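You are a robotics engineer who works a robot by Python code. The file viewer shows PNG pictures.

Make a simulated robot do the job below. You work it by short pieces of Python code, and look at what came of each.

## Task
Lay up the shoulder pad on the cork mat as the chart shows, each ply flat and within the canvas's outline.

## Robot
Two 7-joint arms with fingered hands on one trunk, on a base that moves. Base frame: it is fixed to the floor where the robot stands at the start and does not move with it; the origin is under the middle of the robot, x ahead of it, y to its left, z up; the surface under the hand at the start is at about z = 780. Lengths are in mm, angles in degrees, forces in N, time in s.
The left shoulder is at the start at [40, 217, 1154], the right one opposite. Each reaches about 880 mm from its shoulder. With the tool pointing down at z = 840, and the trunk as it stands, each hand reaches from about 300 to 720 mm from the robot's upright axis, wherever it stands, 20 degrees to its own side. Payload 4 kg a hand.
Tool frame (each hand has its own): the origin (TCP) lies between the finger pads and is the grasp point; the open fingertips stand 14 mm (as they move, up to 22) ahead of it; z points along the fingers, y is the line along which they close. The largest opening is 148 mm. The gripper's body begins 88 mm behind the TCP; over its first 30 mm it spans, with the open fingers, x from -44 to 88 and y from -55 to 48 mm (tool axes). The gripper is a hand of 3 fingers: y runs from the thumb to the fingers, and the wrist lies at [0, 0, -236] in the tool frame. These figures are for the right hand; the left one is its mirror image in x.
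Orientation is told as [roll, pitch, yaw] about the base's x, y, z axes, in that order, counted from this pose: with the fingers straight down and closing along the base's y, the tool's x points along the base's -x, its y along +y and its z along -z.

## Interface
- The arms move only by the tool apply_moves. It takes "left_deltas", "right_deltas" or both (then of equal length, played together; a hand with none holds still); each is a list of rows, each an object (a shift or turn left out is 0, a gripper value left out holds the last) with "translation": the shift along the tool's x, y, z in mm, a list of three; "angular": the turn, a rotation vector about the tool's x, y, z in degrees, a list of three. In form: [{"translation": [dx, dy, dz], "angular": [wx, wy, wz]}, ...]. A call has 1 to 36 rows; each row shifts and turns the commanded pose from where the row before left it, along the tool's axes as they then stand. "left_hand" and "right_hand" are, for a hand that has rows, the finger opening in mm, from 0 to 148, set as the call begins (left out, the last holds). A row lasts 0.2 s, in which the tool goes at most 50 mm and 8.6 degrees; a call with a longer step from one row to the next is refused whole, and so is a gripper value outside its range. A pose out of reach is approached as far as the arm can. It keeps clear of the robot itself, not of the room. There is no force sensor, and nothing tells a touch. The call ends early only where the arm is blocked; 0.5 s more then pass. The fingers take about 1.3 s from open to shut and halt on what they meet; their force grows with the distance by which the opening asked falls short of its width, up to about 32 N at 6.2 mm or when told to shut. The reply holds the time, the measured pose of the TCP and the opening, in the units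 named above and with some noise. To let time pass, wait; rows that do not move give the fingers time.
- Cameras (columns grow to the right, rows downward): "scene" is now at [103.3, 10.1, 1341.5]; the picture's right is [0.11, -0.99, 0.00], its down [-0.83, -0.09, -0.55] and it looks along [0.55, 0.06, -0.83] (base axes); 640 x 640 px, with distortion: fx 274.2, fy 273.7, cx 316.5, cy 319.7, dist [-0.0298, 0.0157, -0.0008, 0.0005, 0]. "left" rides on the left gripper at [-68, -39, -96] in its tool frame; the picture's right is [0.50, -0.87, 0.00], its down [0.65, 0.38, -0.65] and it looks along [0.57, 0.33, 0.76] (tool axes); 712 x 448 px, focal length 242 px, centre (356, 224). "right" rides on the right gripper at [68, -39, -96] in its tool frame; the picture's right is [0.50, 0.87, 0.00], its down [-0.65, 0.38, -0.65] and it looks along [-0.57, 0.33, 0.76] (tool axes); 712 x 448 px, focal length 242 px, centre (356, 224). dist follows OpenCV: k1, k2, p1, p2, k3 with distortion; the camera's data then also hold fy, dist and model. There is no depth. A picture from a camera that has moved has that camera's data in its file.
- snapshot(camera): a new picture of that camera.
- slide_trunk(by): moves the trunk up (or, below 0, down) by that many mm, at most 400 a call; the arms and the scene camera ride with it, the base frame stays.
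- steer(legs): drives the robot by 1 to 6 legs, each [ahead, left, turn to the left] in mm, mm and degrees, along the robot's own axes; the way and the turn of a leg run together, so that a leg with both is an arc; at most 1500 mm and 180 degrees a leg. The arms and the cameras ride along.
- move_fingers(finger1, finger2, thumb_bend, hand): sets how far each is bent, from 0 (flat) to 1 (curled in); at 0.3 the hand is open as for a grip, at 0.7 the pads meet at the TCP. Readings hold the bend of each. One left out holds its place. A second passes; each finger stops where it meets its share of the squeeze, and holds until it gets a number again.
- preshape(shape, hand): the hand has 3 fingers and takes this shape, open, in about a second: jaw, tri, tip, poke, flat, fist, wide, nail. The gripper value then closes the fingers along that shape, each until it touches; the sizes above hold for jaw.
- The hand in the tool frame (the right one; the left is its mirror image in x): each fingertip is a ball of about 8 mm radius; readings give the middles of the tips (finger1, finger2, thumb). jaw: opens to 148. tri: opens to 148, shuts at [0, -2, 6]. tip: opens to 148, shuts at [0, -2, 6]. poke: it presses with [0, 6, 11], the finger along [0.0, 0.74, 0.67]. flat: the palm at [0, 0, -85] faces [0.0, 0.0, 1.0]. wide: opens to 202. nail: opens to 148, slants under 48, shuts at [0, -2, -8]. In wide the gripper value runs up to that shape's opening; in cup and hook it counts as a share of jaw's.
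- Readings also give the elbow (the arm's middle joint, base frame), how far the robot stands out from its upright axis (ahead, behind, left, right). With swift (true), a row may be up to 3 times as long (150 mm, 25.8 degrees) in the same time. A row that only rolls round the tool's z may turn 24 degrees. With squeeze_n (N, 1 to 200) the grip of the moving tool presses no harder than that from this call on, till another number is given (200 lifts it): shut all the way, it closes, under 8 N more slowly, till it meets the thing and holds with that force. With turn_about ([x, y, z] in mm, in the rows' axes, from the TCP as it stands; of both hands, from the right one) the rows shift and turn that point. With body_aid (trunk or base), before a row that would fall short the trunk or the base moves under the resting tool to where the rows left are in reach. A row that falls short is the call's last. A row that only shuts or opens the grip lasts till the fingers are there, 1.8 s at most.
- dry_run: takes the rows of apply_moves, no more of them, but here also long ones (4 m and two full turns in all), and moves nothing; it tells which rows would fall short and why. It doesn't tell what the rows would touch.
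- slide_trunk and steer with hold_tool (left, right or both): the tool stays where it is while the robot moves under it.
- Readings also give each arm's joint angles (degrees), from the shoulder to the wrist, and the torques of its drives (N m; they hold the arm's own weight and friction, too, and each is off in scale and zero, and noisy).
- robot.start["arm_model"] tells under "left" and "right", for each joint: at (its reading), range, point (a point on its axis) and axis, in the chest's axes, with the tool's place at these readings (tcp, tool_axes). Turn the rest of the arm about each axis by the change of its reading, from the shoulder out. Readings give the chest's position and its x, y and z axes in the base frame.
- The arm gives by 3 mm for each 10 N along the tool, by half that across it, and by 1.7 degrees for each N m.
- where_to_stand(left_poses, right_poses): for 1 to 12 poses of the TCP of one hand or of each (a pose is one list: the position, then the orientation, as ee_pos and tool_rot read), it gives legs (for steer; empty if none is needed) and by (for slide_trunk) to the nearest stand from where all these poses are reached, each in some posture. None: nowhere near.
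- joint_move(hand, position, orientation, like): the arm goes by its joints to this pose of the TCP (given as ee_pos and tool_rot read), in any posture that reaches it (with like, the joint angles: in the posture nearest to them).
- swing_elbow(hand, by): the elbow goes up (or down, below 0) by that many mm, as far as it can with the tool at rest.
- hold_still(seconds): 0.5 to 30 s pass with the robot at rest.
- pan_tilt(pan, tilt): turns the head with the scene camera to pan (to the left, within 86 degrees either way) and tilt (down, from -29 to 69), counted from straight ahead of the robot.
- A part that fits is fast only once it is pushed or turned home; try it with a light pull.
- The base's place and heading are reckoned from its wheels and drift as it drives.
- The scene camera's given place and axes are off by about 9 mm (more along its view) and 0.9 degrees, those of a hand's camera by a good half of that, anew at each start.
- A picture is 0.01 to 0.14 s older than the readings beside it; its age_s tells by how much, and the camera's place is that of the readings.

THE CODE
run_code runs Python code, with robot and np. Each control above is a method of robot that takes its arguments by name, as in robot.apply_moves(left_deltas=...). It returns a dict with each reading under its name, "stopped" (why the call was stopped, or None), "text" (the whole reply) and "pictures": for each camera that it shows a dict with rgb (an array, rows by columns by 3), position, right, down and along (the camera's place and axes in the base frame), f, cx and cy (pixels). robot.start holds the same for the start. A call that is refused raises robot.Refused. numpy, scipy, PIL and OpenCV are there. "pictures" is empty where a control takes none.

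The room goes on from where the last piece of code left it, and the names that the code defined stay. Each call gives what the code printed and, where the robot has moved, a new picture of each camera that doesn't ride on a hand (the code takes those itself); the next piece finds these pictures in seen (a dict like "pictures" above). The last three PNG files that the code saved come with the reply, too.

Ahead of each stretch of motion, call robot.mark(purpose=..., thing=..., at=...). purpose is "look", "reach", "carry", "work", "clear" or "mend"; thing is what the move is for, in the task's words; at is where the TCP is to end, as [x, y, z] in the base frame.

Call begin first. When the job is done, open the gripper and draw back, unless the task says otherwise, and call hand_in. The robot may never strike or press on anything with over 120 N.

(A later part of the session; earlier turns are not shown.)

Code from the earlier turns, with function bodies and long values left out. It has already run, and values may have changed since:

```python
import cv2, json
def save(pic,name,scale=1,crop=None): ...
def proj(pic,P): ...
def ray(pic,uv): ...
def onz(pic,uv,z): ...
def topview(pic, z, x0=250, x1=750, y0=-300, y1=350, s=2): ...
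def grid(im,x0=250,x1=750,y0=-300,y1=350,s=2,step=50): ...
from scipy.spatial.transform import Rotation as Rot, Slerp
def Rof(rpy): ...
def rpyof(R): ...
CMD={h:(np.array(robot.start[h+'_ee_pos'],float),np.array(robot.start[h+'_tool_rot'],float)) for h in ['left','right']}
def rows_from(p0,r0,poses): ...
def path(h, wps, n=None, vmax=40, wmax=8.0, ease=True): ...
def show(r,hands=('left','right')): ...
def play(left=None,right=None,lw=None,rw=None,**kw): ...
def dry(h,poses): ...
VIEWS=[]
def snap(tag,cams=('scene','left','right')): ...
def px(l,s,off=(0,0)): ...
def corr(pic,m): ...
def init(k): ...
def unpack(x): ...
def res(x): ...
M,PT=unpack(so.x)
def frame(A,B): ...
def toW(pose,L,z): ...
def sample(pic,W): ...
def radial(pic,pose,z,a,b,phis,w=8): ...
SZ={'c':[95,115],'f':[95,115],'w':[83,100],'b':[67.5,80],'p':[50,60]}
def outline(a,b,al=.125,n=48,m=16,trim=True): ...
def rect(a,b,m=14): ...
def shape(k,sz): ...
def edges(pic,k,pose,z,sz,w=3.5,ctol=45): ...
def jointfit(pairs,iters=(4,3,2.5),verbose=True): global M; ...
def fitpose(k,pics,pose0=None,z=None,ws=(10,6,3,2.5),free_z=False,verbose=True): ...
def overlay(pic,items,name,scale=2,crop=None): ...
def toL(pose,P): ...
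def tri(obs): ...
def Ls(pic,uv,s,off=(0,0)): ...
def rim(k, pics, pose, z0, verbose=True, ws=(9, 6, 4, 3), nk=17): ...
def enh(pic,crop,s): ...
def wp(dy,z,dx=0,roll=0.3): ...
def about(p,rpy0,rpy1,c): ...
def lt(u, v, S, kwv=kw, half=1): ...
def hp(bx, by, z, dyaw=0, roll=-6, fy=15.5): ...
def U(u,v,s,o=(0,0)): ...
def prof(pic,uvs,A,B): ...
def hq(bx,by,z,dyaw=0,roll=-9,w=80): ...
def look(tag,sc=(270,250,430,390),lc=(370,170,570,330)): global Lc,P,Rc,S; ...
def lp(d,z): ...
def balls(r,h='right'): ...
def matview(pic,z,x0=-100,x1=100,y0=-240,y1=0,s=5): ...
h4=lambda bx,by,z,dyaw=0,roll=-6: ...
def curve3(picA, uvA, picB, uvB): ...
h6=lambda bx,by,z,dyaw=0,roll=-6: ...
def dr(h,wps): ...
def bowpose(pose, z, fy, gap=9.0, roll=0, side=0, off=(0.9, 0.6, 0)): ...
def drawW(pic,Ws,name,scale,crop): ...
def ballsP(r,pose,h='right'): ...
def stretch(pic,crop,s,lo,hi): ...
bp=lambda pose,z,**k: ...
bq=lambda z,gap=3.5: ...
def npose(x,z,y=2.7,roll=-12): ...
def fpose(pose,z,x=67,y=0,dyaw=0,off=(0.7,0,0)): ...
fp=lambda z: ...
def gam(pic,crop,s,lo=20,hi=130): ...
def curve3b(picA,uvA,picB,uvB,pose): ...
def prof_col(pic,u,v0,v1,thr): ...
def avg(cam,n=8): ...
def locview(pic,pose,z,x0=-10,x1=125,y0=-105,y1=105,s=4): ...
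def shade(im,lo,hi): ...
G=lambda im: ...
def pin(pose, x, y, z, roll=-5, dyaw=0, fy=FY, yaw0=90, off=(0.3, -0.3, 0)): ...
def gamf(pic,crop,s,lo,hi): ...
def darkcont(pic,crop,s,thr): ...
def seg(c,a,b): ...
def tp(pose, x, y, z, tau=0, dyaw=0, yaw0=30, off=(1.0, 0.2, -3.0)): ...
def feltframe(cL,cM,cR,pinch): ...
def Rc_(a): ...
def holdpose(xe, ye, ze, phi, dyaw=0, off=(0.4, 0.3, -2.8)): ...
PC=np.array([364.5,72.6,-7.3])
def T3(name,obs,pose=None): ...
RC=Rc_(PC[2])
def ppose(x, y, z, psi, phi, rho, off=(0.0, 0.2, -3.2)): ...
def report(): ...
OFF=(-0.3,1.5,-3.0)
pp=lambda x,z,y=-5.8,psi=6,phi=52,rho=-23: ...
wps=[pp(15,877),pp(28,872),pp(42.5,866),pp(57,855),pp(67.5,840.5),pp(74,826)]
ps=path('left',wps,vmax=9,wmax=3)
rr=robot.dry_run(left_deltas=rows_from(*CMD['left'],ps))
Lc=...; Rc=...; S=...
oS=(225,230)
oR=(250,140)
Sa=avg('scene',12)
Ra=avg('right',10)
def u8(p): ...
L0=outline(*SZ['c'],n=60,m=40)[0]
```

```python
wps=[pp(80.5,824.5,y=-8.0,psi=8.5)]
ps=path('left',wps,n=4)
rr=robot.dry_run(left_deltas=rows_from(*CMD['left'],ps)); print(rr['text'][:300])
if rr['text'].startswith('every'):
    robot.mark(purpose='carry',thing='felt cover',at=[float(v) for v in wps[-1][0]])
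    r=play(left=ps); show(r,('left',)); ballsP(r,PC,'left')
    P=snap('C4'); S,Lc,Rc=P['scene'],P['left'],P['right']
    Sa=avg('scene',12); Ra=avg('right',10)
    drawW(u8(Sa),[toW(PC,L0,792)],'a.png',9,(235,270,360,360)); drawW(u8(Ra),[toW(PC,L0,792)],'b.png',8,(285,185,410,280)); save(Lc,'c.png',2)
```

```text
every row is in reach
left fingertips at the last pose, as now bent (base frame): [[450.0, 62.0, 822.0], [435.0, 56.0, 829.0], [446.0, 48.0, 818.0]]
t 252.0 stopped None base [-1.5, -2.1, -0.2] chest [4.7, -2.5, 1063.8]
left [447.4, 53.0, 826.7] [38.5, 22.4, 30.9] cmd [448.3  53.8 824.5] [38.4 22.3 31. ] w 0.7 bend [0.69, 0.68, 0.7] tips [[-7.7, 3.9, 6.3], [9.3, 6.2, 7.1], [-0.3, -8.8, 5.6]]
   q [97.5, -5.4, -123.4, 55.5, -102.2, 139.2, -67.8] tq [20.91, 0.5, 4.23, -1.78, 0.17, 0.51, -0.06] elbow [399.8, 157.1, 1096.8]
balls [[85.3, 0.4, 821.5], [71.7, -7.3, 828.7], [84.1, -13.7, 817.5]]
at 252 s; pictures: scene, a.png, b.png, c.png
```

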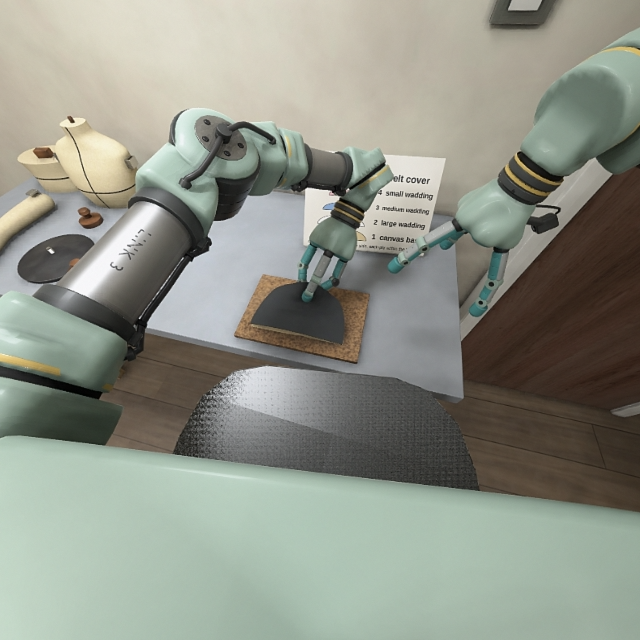

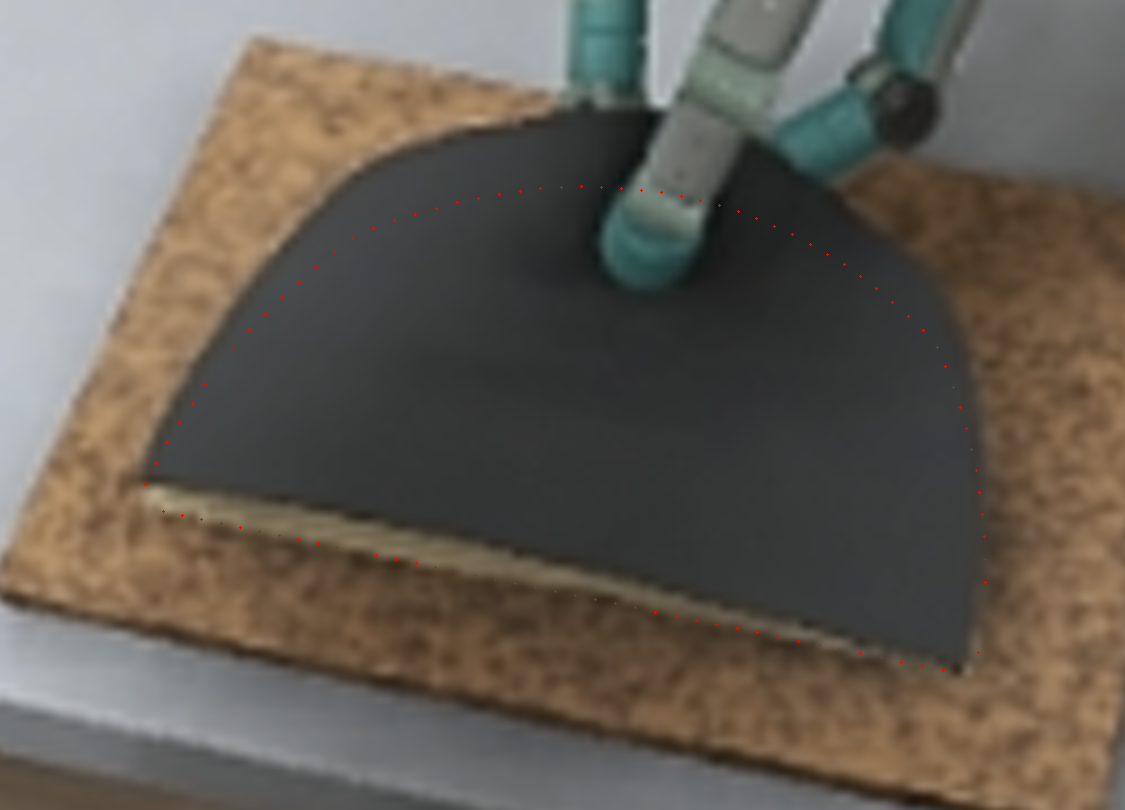

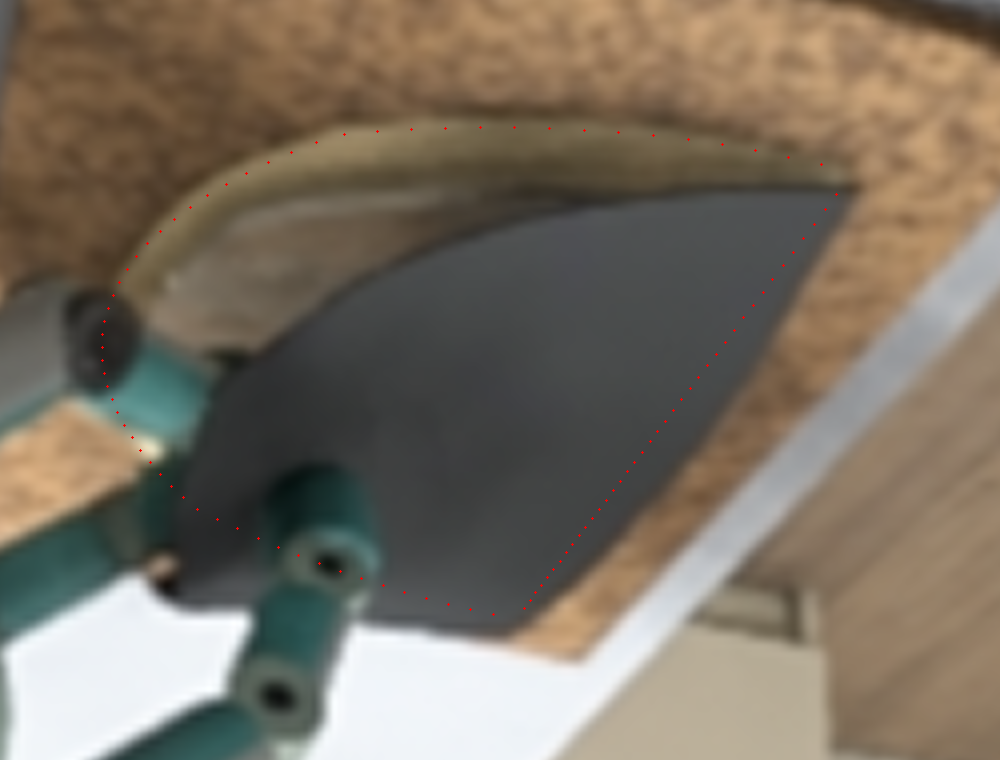

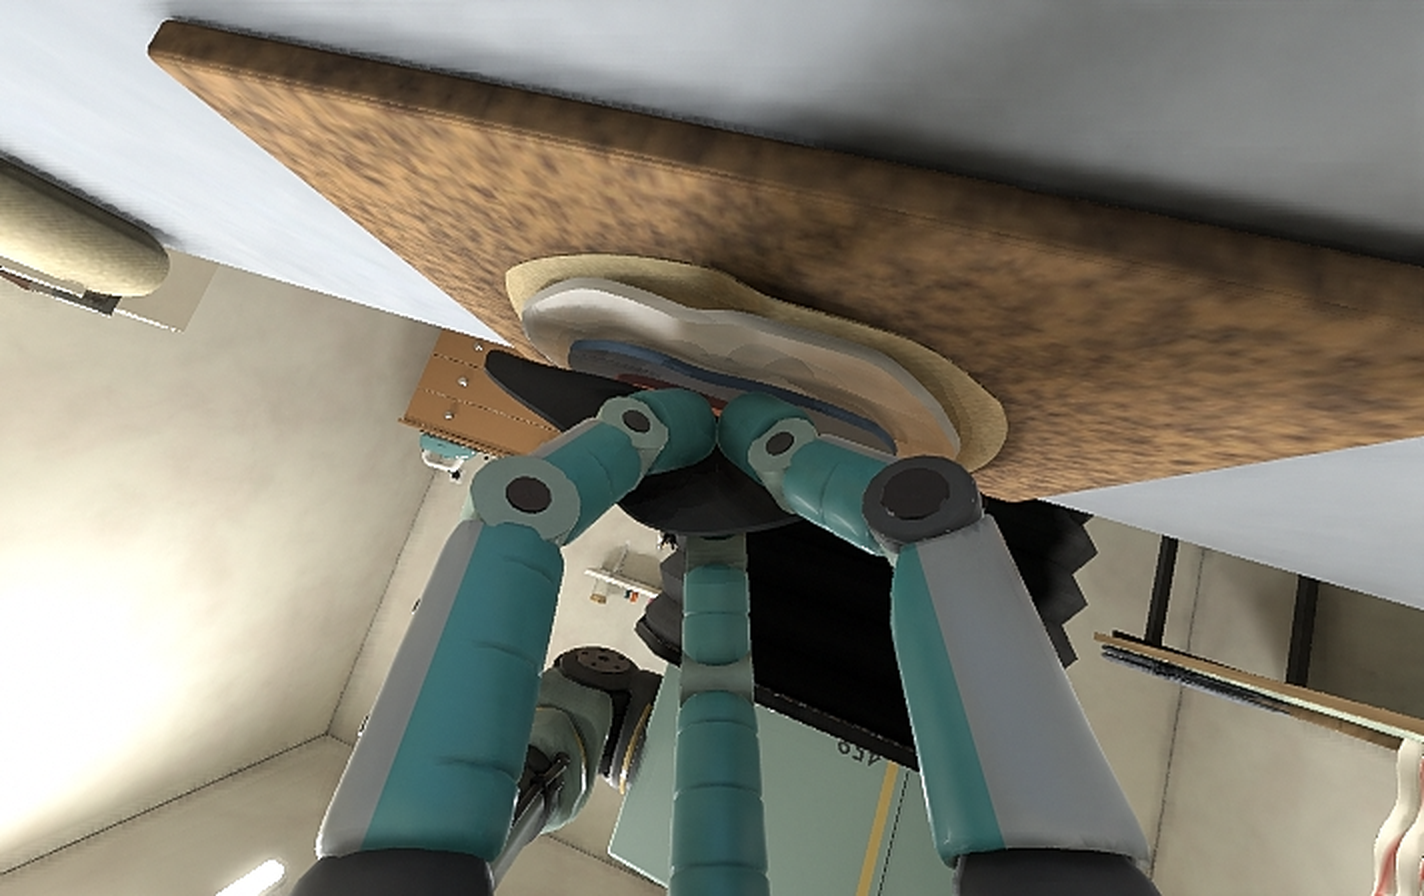

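```python
oS=(235,270); oR=(285,185)
cR=T3('cornerR',[(Sa,U(966,674,9,oS)),(Ra,U(862,184,8,oR))])
cL_=T3('cornerL',[(Sa,U(141,479,9,oS)),(Ra,U(507,638,8,oR))])
print(curve3b(Sa,[U(*p,9,oS) for p in [(141,479),(300,505),(450,538),(600,572),(750,615),(860,645),(966,674)]],Ra,[U(*p,8,oR) for p in [(507,638),(570,585),(640,515),(700,447),(770,350),(820,262),(862,184)]],PC).round(1))
```

```text
cornerR [ -1.5 -94.4 793.8] [351.  -20.8 793.8] [0.4, 0.5]
cornerL [  2.7  93.5 798.9] [379.1 165.  798.9] [0.2, 0.2]
[[  3.   93.7 799.2   1.5]
 [  1.6  55.2 804.2   0.2]
 [ -0.1  20.2 806.1   0.1]
 [ -1.4 -13.6 806.8   0.1]
 [ -2.6 -46.8 803.6   0.4]
 [ -2.3 -70.8 799.6   0.3]
 [ -1.5 -93.9 794.9   0.1]]
at 252 s; pictures: none, as the robot has not moved
```

```python
wps=[pp(100,823.5,y=-9,psi=8,phi=54,rho=-20),pp(132,825,y=-10,psi=6,phi=60,rho=-14)]
ps=path('left',wps,vmax=11,wmax=3)
rr=robot.dry_run(left_deltas=rows_from(*CMD['left'],ps)); print(len(ps),rr['text'][:300])
if rr['text'].startswith('every'):
    robot.mark(purpose='clear',thing='felt cover',at=[float(v) for v in wps[-1][0]])
    r=robot.move_fingers(hand='left',finger2=0.33); ballsP(r,PC,'left')
    P0=snap('C5')
    r=play(left=ps); show(r,('left',)); ballsP(r,PC,'left')
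    P=snap('C6'); S,Lc,Rc=P['scene'],P['left'],P['right']
    Sa=avg('scene',12); Ra=avg('right',10)
    drawW(u8(Sa),[toW(PC,L0,792)],'a.png',9,(235,270,360,360)); drawW(u8(Ra),[toW(PC,L0,792)],'b.png',8,(285,185,410,280)); save(Lc,'c.png',2)
```

```text
6 every row is in reach
left fingertips at the last pose, as now bent (base frame): [[500.0, 54.0, 823.0], [485.0, 48.0, 829.0], [498.0, 39.0, 820.0]]
balls [[85.4, 0.3, 821.5], [44.2, -8.9, 840.9], [84.2, -13.8, 817.5]]
t 256.0 stopped None base [-1.5, -2.1, -0.2] chest [4.8, -2.4, 1063.8]
left [498.7, 44.4, 830.0] [27.0, 19.0, 29.7] cmd [498.7  46.  826. ] [27.2 19.2 29.6] w 0.1 bend [0.69, 0.33, 0.7] tips [[-7.7, 3.9, 6.3], [66.3, 38.3, 6.1], [-0.3, -8.8, 5.6]]
   q [97.4, -3.5, -118.7, 49.2, -101.9, 131.4, -66.0] tq [22.41, 0.98, 4.59, -1.16, 0.2, 0.3, 0.0] elbow [401.7, 167.3, 1095.3]
balls [[137.7, -2.2, 823.9], [67.5, -16.8, 862.9], [137.8, -16.7, 821.4]]
at 256 s; pictures: scene, a.png, b.png, c.png
```

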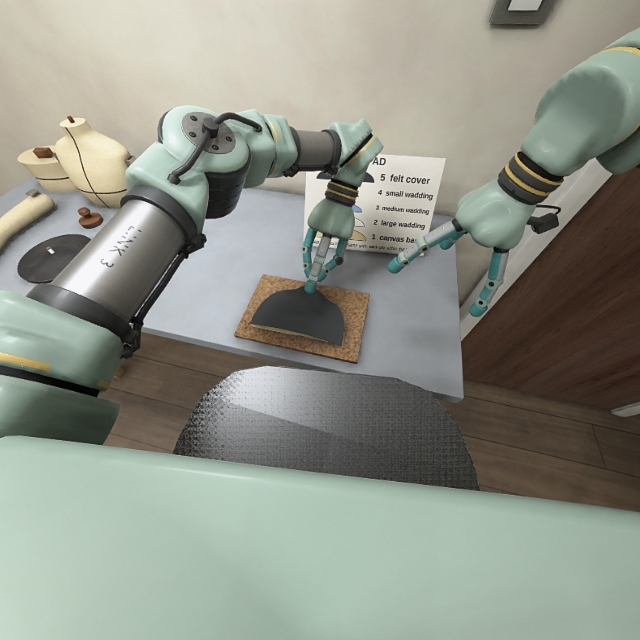

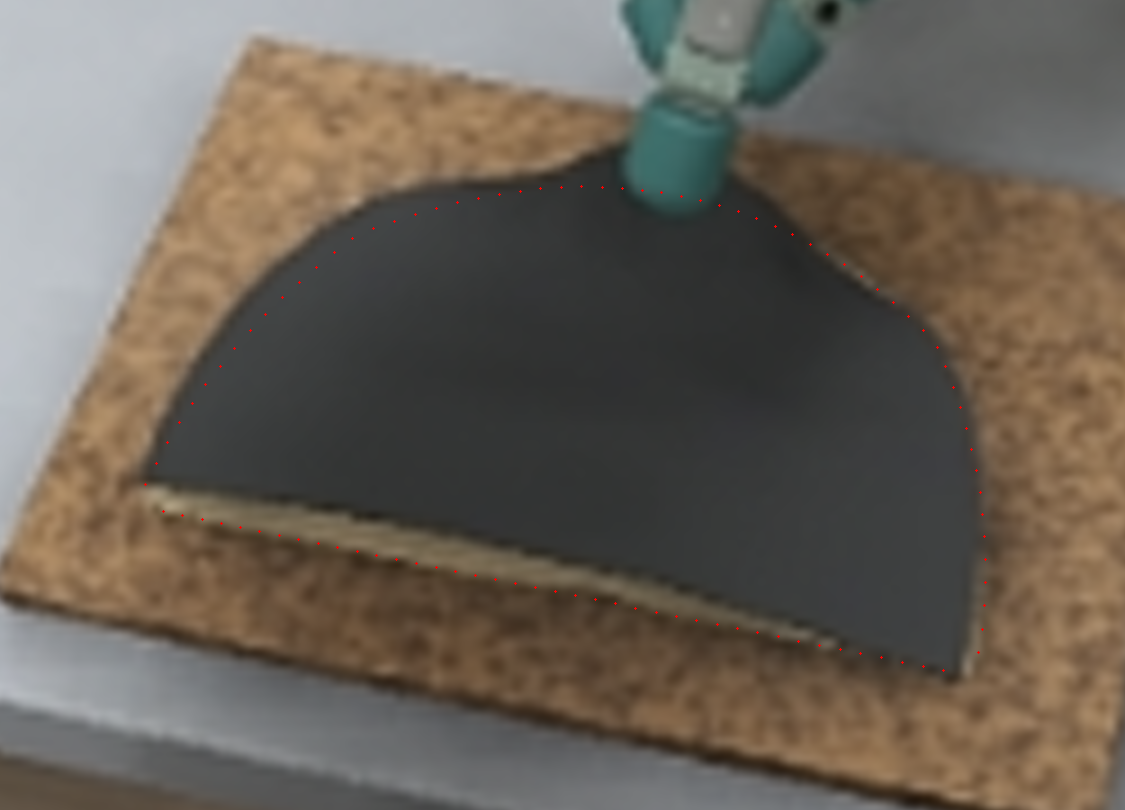

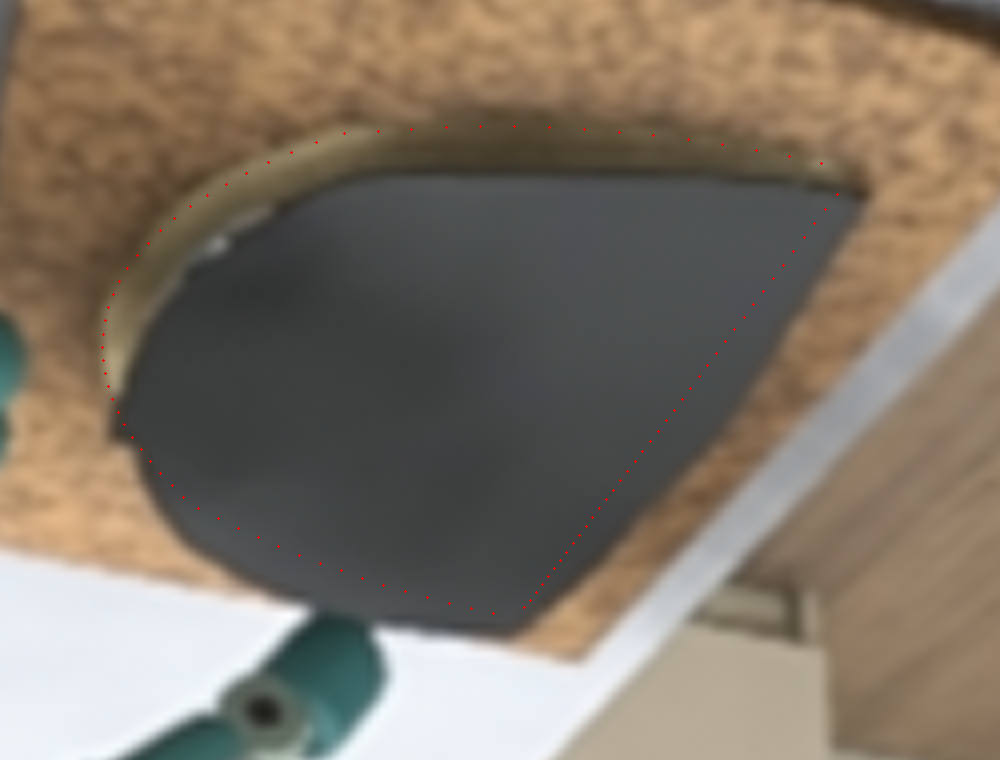

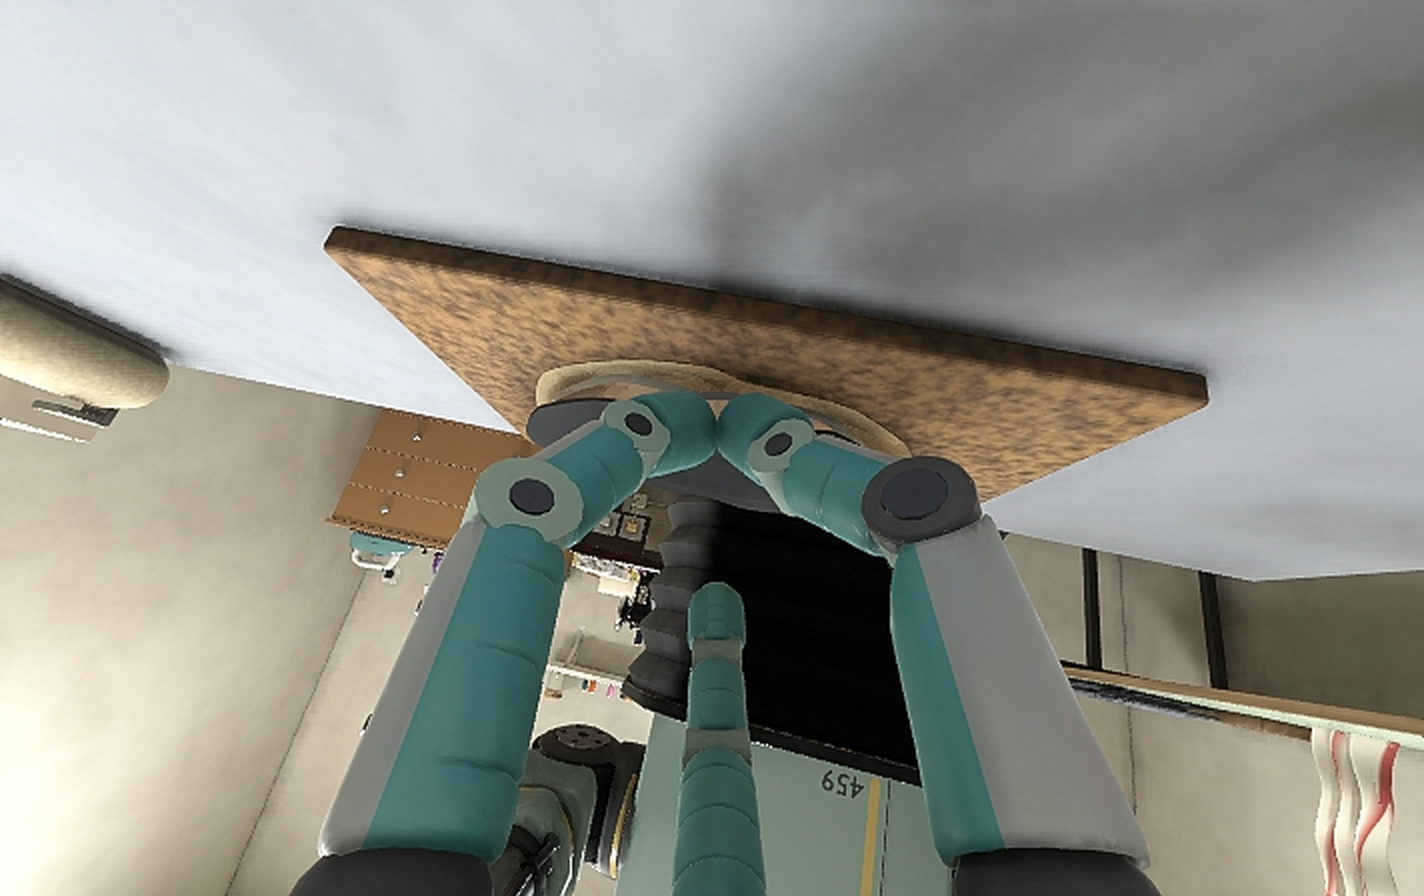

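```python
wps=[pp(140,856,y=-6,psi=3,phi=62,rho=-4)]
ps=path('left',wps,n=4)
rr=robot.dry_run(left_deltas=rows_from(*CMD['left'],ps)); print(len(ps),rr['text'][:300])
if rr['text'].startswith('every'):
    robot.mark(purpose='clear',thing='felt cover',at=[float(v) for v in wps[-1][0]])
    r=play(left=ps,lw=148); show(r,('left',)); ballsP(r,PC,'left')
    P=snap('C7'); S,Lc,Rc=P['scene'],P['left'],P['right']
    Sa=avg('scene',12); Ra=avg('right',10); La=avg('left',6)
    save(u8(Sa),'a.png',9,(235,270,360,360)); save(u8(La),'b.png',5,(230,100,490,260)); save(Lc,'c.png',2)
```

```text
4 every row is in reach
left fingertips at the last pose, as now bent (base frame): [[509.0, 57.0, 853.0], [436.0, 55.0, 891.0], [506.0, 42.0, 852.0]]
t 257.3 stopped None base [-1.5, -2.1, -0.2] chest [4.8, -2.2, 1063.8]
left [505.4, 48.2, 861.3] [18.0, 22.2, 28.3] cmd [507.1  49.7 857.2] [18.1 22.1 28.3] w 146.6 bend [0.29, 0.29, 0.31] tips [[-70.5, 41.0, 5.9], [71.0, 40.8, 5.7], [0.7, -81.4, 5.9]]
   q [99.7, 3.2, -112.0, 54.5, -98.7, 127.4, -63.1] tq [22.34, 0.72, 4.88, -1.17, 0.23, 0.42, -0.09] elbow [404.4, 208.8, 1114.3]
balls [[174.3, 66.4, 841.2], [68.0, -10.0, 894.8], [176.9, -74.9, 833.1]]
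at 257 s; pictures: scene, a.png, b.png, c.png
```

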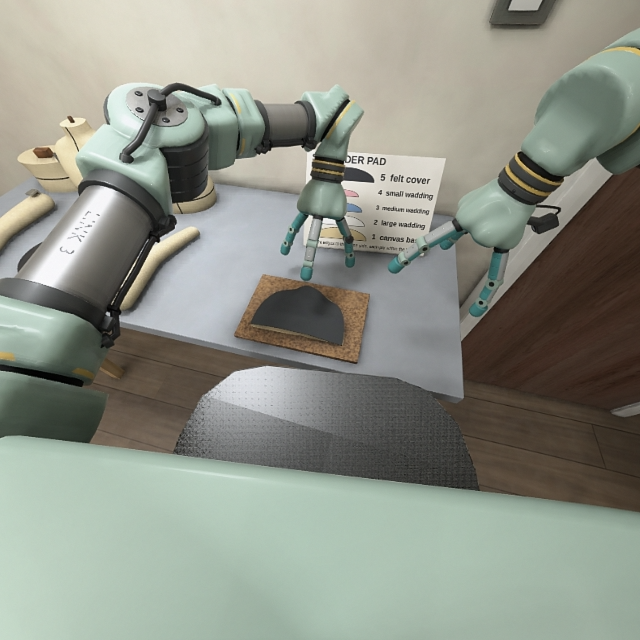

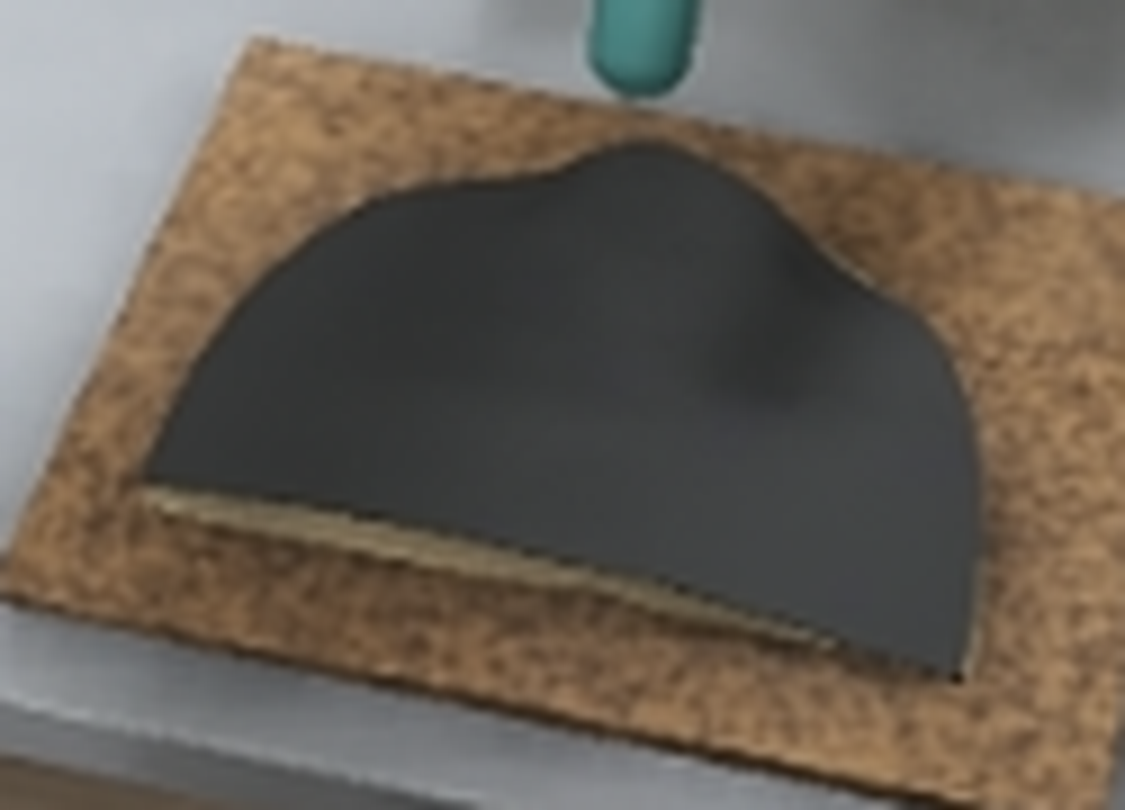

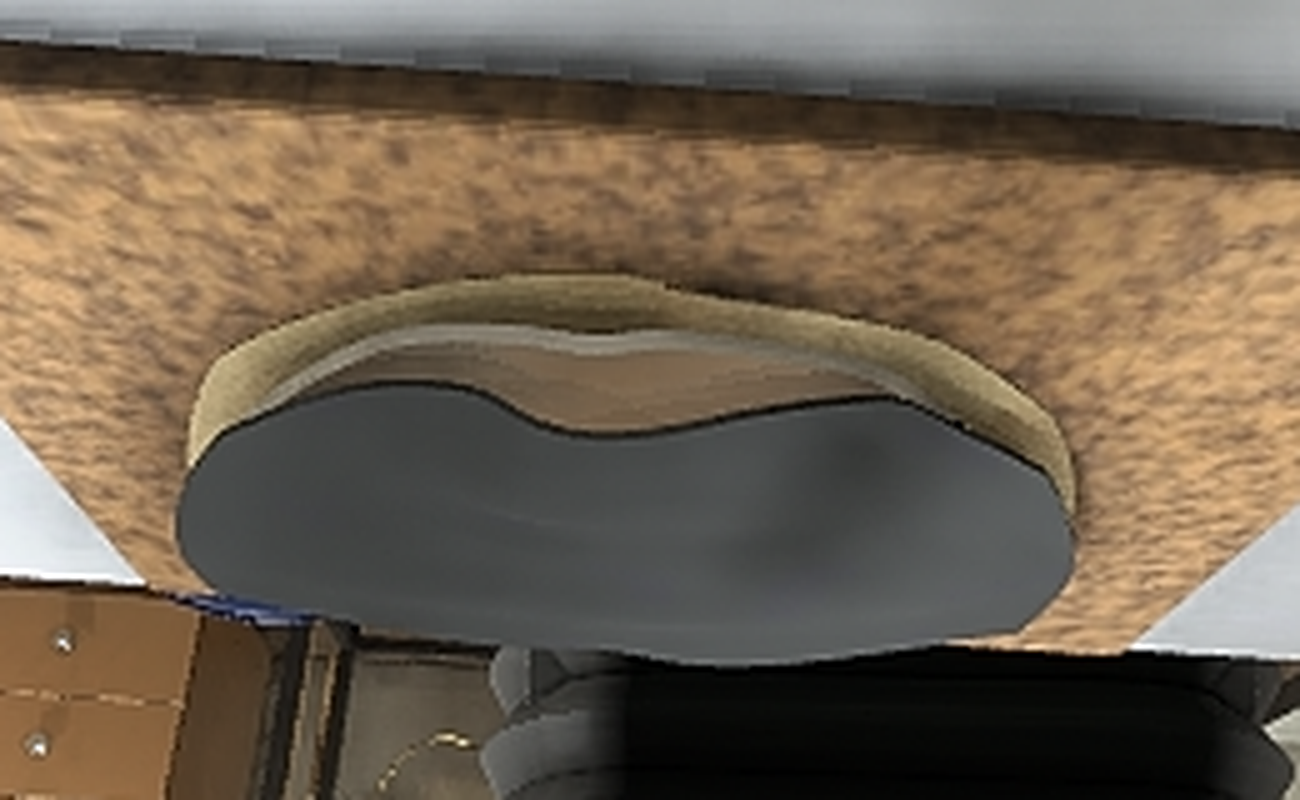

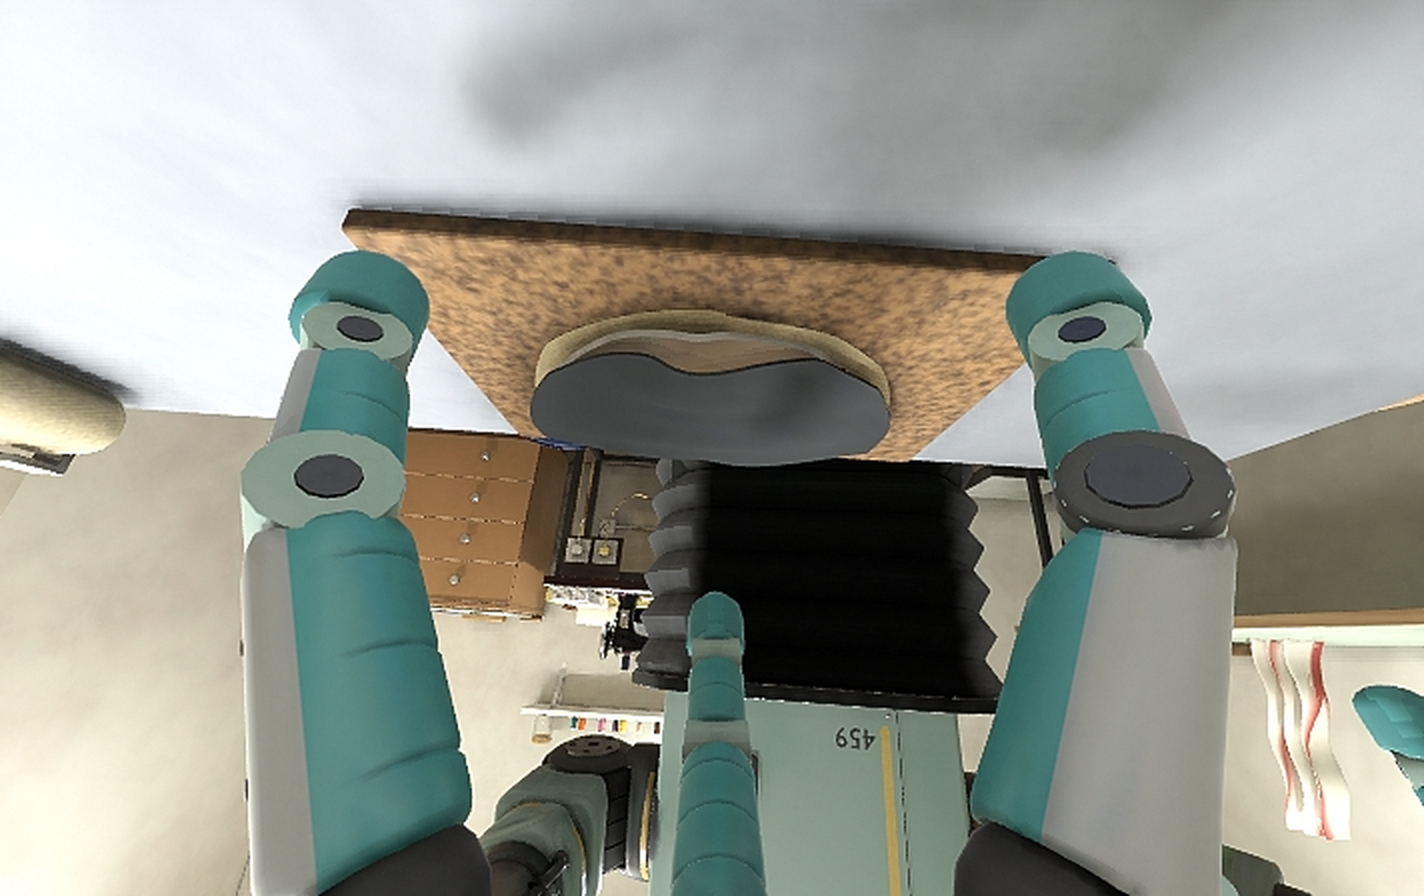

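```python
def darkmask_contour(pic,crop,s,thr,chroma=16):
    a=pic['rgb'][crop[1]:crop[3],crop[0]:crop[2]].astype(np.float32)
    a=cv2.resize(a,None,fx=s,fy=s,interpolation=cv2.INTER_CUBIC)
    m=((a[...,0]-a[...,2]<chroma)&(a.max(2)<thr)&(a[...,1]-a[...,0]<12)).astype(np.uint8)
    m=cv2.morphologyEx(m,cv2.MORPH_OPEN,np.ones((s+1,s+1),np.uint8))
    cs,_=cv2.findContours(m,cv2.RETR_EXTERNAL,cv2.CHAIN_APPROX_NONE); c=max(cs,key=cv2.contourArea)[:,0]
    return (c+.5)/s-.5+np.array(crop[:2])
cS=darkmask_contour(Sa,(240,275,355,352),9,110,22); cRr=darkmask_contour(Ra,(290,195,402,270),8,115,16)
oS=(235,270); oR=(285,185); oL=(230,100)
arcS=max(seg(cS,U(142,480,9,oS),U(962,682,9,oS)),key=len)
arcL=np.array([U(*p,5,oL) for p in [(178,520),(190,475),(225,432),(280,405),(340,386),(400,380),(450,383),(490,397),(525,417),(560,430),(610,436),(660,432),(710,420),(770,407),(830,398),(895,396),(930,411),(975,432),(1040,468),(1068,505),(1076,545)]])
arcR=max(seg(cRr,U(507,638,8,oR),U(868,196,8,oR)),key=len)
print('L with S'); print(curve3b(La,arcL,Sa,arcS[::12],PC).round(1))
print('L with R'); print(curve3b(La,arcL,Ra,arcR[::12],PC).round(1))
```

```text
L with S
[[ 21.7  97.5 790.9   0.1]
 [ 73.4  74.9 806.2   0. ]
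 [ 87.7  64.7 805.3   0.3]
 [ 95.   53.9 803.8   0.1]
 [100.1  43.4 802.8   0. ]
 [103.1  33.5 802.9   0. ]
 [106.   25.2 804.7   0.3]
 [108.5  18.5 808.3   0.3]
 [109.6  12.9 812.    0.3]
 [110.5   7.6 814.3   0.1]
 [110.7   0.3 815.    0.2]
 [110.7  -6.9 813.8   0.7]
 [110.5 -14.  811.2   0.1]
 [108.8 -22.9 807.3   0.5]
 [104.8 -32.4 802.6   0.1]
 [100.1 -43.4 798.5   0.2]
 [ 96.1 -49.9 798.3   0. ]
 [ 91.6 -58.3 798.9   0.5]
 [ 24.8 -92.9 766.4   0. ]
 [ 47.2 -89.8 787.4   0. ]
 [ 50.  -89.7 797.6   3. ]]
L with R
[[ 50.9  84.9 804.6   0.1]
 [ 69.4  76.7 804.1   0.4]
 [ 84.6  65.9 803.5   0.5]
 [ 92.9  54.7 802.6   0.6]
 [ 98.3  43.9 801.7   0.7]
 [102.   33.7 802.3   0.3]
 [105.7  25.2 804.6   0.4]
 [106.8  18.8 807.3   0.6]
 [107.   13.2 810.4   0.5]
 [108.1   7.8 812.9   0.7]
 [109.1   0.3 814.    0.4]
 [109.   -6.9 812.8   0.4]
 [-20.  -20.9 732.1   0. ]
 [107.4 -23.  806.4   0. ]
 [ 46.8 -42.1 765.6   0.1]
 [ 69.7 -50.4 778.9   0. ]
 [ 75.1 -55.4 785.1   0.1]
 [ 81.7 -61.3 792.9   0.9]
 [ 83.5 -71.5 800.2   2.8]
 [ 74.  -79.4 801.8   0.2]
 [ 59.8 -85.8 802.4   0.2]]
at 257 s; pictures: none, as the robot has not moved
```

```python
L6=[v for v in VIEWS if v['tag']=='C6' and v['cam']=='left'][-1]
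save(L6,'a.png',8,(290,180,440,280))
def atx(pic,uv,xs):
    q=corr(pic,M[pic['cam']]); d=ray(q,uv)[0]; o=q['position']; ex=RC[:,0]; o0=np.r_[PC[:2],0]
    out=[]
    for x in xs:
        t=(x-(o-o0)@ex)/(d@ex); p=o+t*d; out.append(np.r_[toL(PC,p),p[2]].round(1).tolist())
    return out
for uv in [(655,488),(690,497),(720,503),(750,508),(780,512)]: print(atx(L6,U(*uv,2),(0,20,38,60)))
for uv in [(400,630),(550,645),(650,657),(740,666),(850,658),(950,643),(1020,630)]: print('La',atx(La,U(*uv,5,oL),(0,20,38)))
edS=min(seg(cS,U(142,480,9,oS),U(962,682,9,oS)),key=len); edR=min(seg(cRr,U(507,638,8,oR),U(868,196,8,oR)),key=len)
print(curve3b(Sa,edS[np.linspace(0,len(edS)-1,11).astype(int)],Ra,edR[::10],PC).round(1))
print(curve3b(Sa,arcS[np.linspace(0,len(arcS)-1,25).astype(int)],Ra,arcR[::10],PC).round(1))
```

```text
[[-0.0, 30.9, 807.9], [20.0, 27.0, 812.4], [38.0, 23.4, 816.5], [60.0, 19.1, 821.4]]
[[0.0, 11.0, 808.9], [20.0, 8.6, 813.3], [38.0, 6.4, 817.3], [60.0, 3.8, 822.2]]
[[0.0, -5.7, 808.8], [20.0, -6.8, 813.3], [38.0, -7.8, 817.3], [60.0, -9.0, 822.2]]
[[-0.0, -22.1, 808.2], [20.0, -21.9, 812.7], [38.0, -21.8, 816.8], [60.0, -21.6, 821.7]]
[[-0.0, -38.2, 807.1], [20.0, -36.8, 811.7], [38.0, -35.5, 815.8], [60.0, -33.9, 820.9]]
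La [[0.0, 50.0, 805.4], [20.0, 45.7, 812.8], [38.0, 41.9, 819.6]]
La [[-0.0, 14.9, 806.8], [20.0, 13.3, 814.1], [38.0, 11.9, 820.8]]
La [[-0.0, -8.3, 808.2], [20.0, -8.2, 815.4], [38.0, -8.0, 822.0]]
La [[-0.0, -29.2, 809.0], [20.0, -27.4, 816.2], [38.0, -25.8, 822.7]]
La [[-0.0, -54.6, 805.3], [20.0, -50.9, 812.8], [38.0, -47.6, 819.5]]
La [[-0.0, -77.9, 800.1], [20.0, -72.5, 807.9], [38.0, -67.6, 815.0]]
La [[-0.0, -94.5, 795.7], [20.0, -87.8, 803.9], [38.0, -81.7, 811.3]]
[[  3.5  93.4 798.8   1.3]
 [  1.3  73.2 800.6   0.3]
 [  1.1  53.9 803.3   0.1]
 [  0.1  34.8 805.4   0. ]
 [ -0.4  16.  805.7   0.2]
 [ -1.1  -2.3 806.2   0.1]
 [ -2.1 -20.5 806.4   0.4]
 [ -3.1 -38.7 804.5   0.2]
 [ -3.6 -56.5 799.6   0.1]
 [ -4.3 -74.4 795.9   0.1]
 [ -2.7 -92.  795.4   0.9]]
[[ 82.9 153.1 658.4   0.1]
 [ 92.4 147.4 673.2   0.5]
 [ 97.9 138.  693.9   0.3]
 [ 44.3  88.2 803.6   0.2]
 [104.4 109.1 740.8   0.3]
 [105.4  92.  762.3   0.2]
 [ 94.   70.5 794.    2.8]
 [ 95.4  57.1 801.6   4.6]
 [ 95.7  43.9 807.9   2.6]
 [ 98.8  32.1 808.6   0. ]
 [ 89.   15.8 829.    0. ]
 [ 98.4   6.3 827.8   3.1]
 [109.   -2.9 816.8   0. ]
 [ 73.  -23.8 856.5   0. ]
 [ 59.7 -37.5 864.    0.1]
 [100.5 -40.5 800.2   0.5]
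 [ 93.2 -54.  799.2   0.2]
 [ 85.1 -67.4 800.1   0.7]
 [ 72.7 -77.5 799.9   0.2]
 [ 59.  -84.  800.9   0.4]
 [ 46.3 -88.6 800.4   0.2]
 [ 33.9 -91.5 799.3   0.5]
 [ 22.1 -92.9 797.2   0.1]
 [ 10.1 -93.6 795.6   0.2]
 [ -1.8 -91.9 793.7   0.4]]
at 257 s; pictures: a.png
```

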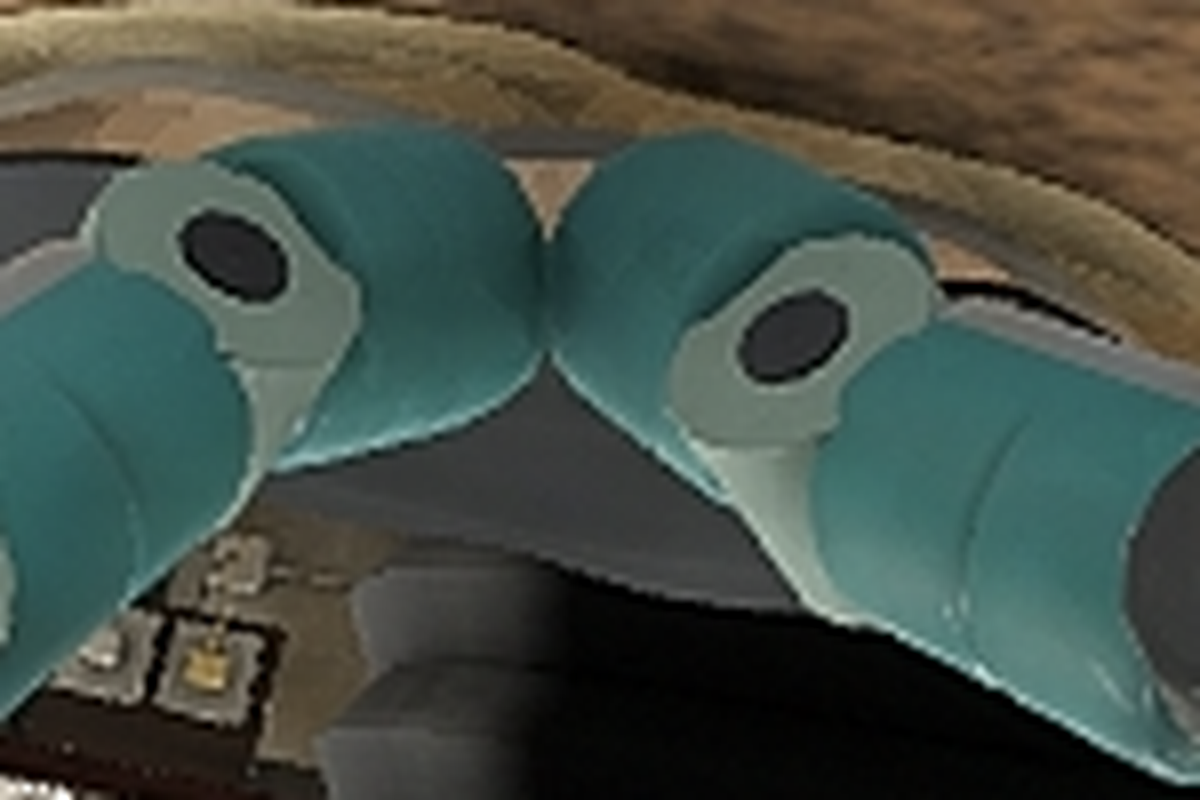

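```python
B2=np.array([71,40.8,5.8])
def f2pose(x,y,z,tau,dyaw=0,off=(0.9,0.8,-3.4)):
    # open left hand, ball of finger2 at canvas-local (x,y,z)
    Rr=Rot.from_euler('z',PC[2]+dyaw,degrees=True)*Rot.from_euler('y',-tau,degrees=True)*Rot.from_euler('z',30,degrees=True)
    rpy=Rr.as_euler('xyz',degrees=True)
    return (toW(PC,[x,y],z)-Rof(rpy)@B2+np.array(off),rpy)
wps=[f2pose(92,-3,852,-6),f2pose(102,0,824,7),f2pose(102,0,804.5,8)]
ps=path('left',wps,vmax=16,wmax=6.5)
rr=robot.dry_run(left_deltas=rows_from(*CMD['left'],ps)); print(len(ps),rr['text'][:300])
print(np.round([p[0]+Rof(p[1])@B2 for p in ps]).tolist())
if rr['text'].startswith('every'):
    robot.mark(purpose='work',thing='felt cover',at=[float(v) for v in wps[-1][0]])
    r=play(left=ps); show(r,('left',)); ballsP(r,PC,'left')
    P=snap('D0'); S,Lc,Rc=P['scene'],P['left'],P['right']
    save(S,'a.png',9,(235,260,360,360)); save(Rc,'b.png',8,(275,185,410,280)); save(Lc,'c.png',4,(200,170,520,400))
```

```text
8 every row is in reach
left fingertips at the last pose, as now bent (base frame): [[596.0, 115.0, 821.0], [466.0, 60.0, 804.0], [578.0, -26.0, 821.0]]
[[436.0, 56.0, 885.0], [443.0, 57.0, 874.0], [450.0, 58.0, 862.0], [456.0, 59.0, 850.0], [462.0, 59.0, 835.0], [467.0, 60.0, 821.0], [467.0, 60.0, 809.0], [467.0, 60.0, 801.0]]
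t 260.2 stopped None base [-1.5, -2.1, -0.2] chest [4.5, -1.6, 1068.2]
left [546.5, 50.2, 820.6] [-4.0, -6.7, 23.0] cmd [546.2  50.4 818.2] [-4.  -6.9 22.9] w 148.1 bend [0.29, 0.3, 0.3] tips [[-70.5, 41.0, 5.9], [71.0, 40.8, 5.7], [0.7, -81.4, 5.9]]
   q [94.8, 19.1, -99.3, 91.5, -121.2, 94.1, -22.4] tq [19.95, -0.44, 6.99, 0.08, -0.2, -0.16, -0.07] elbow [394.5, 307.3, 1093.7]
balls [[224.3, 71.7, 820.1], [103.0, 0.6, 803.8], [224.0, -69.9, 820.3]]
at 260 s; pictures: scene, a.png, b.png, c.png
```

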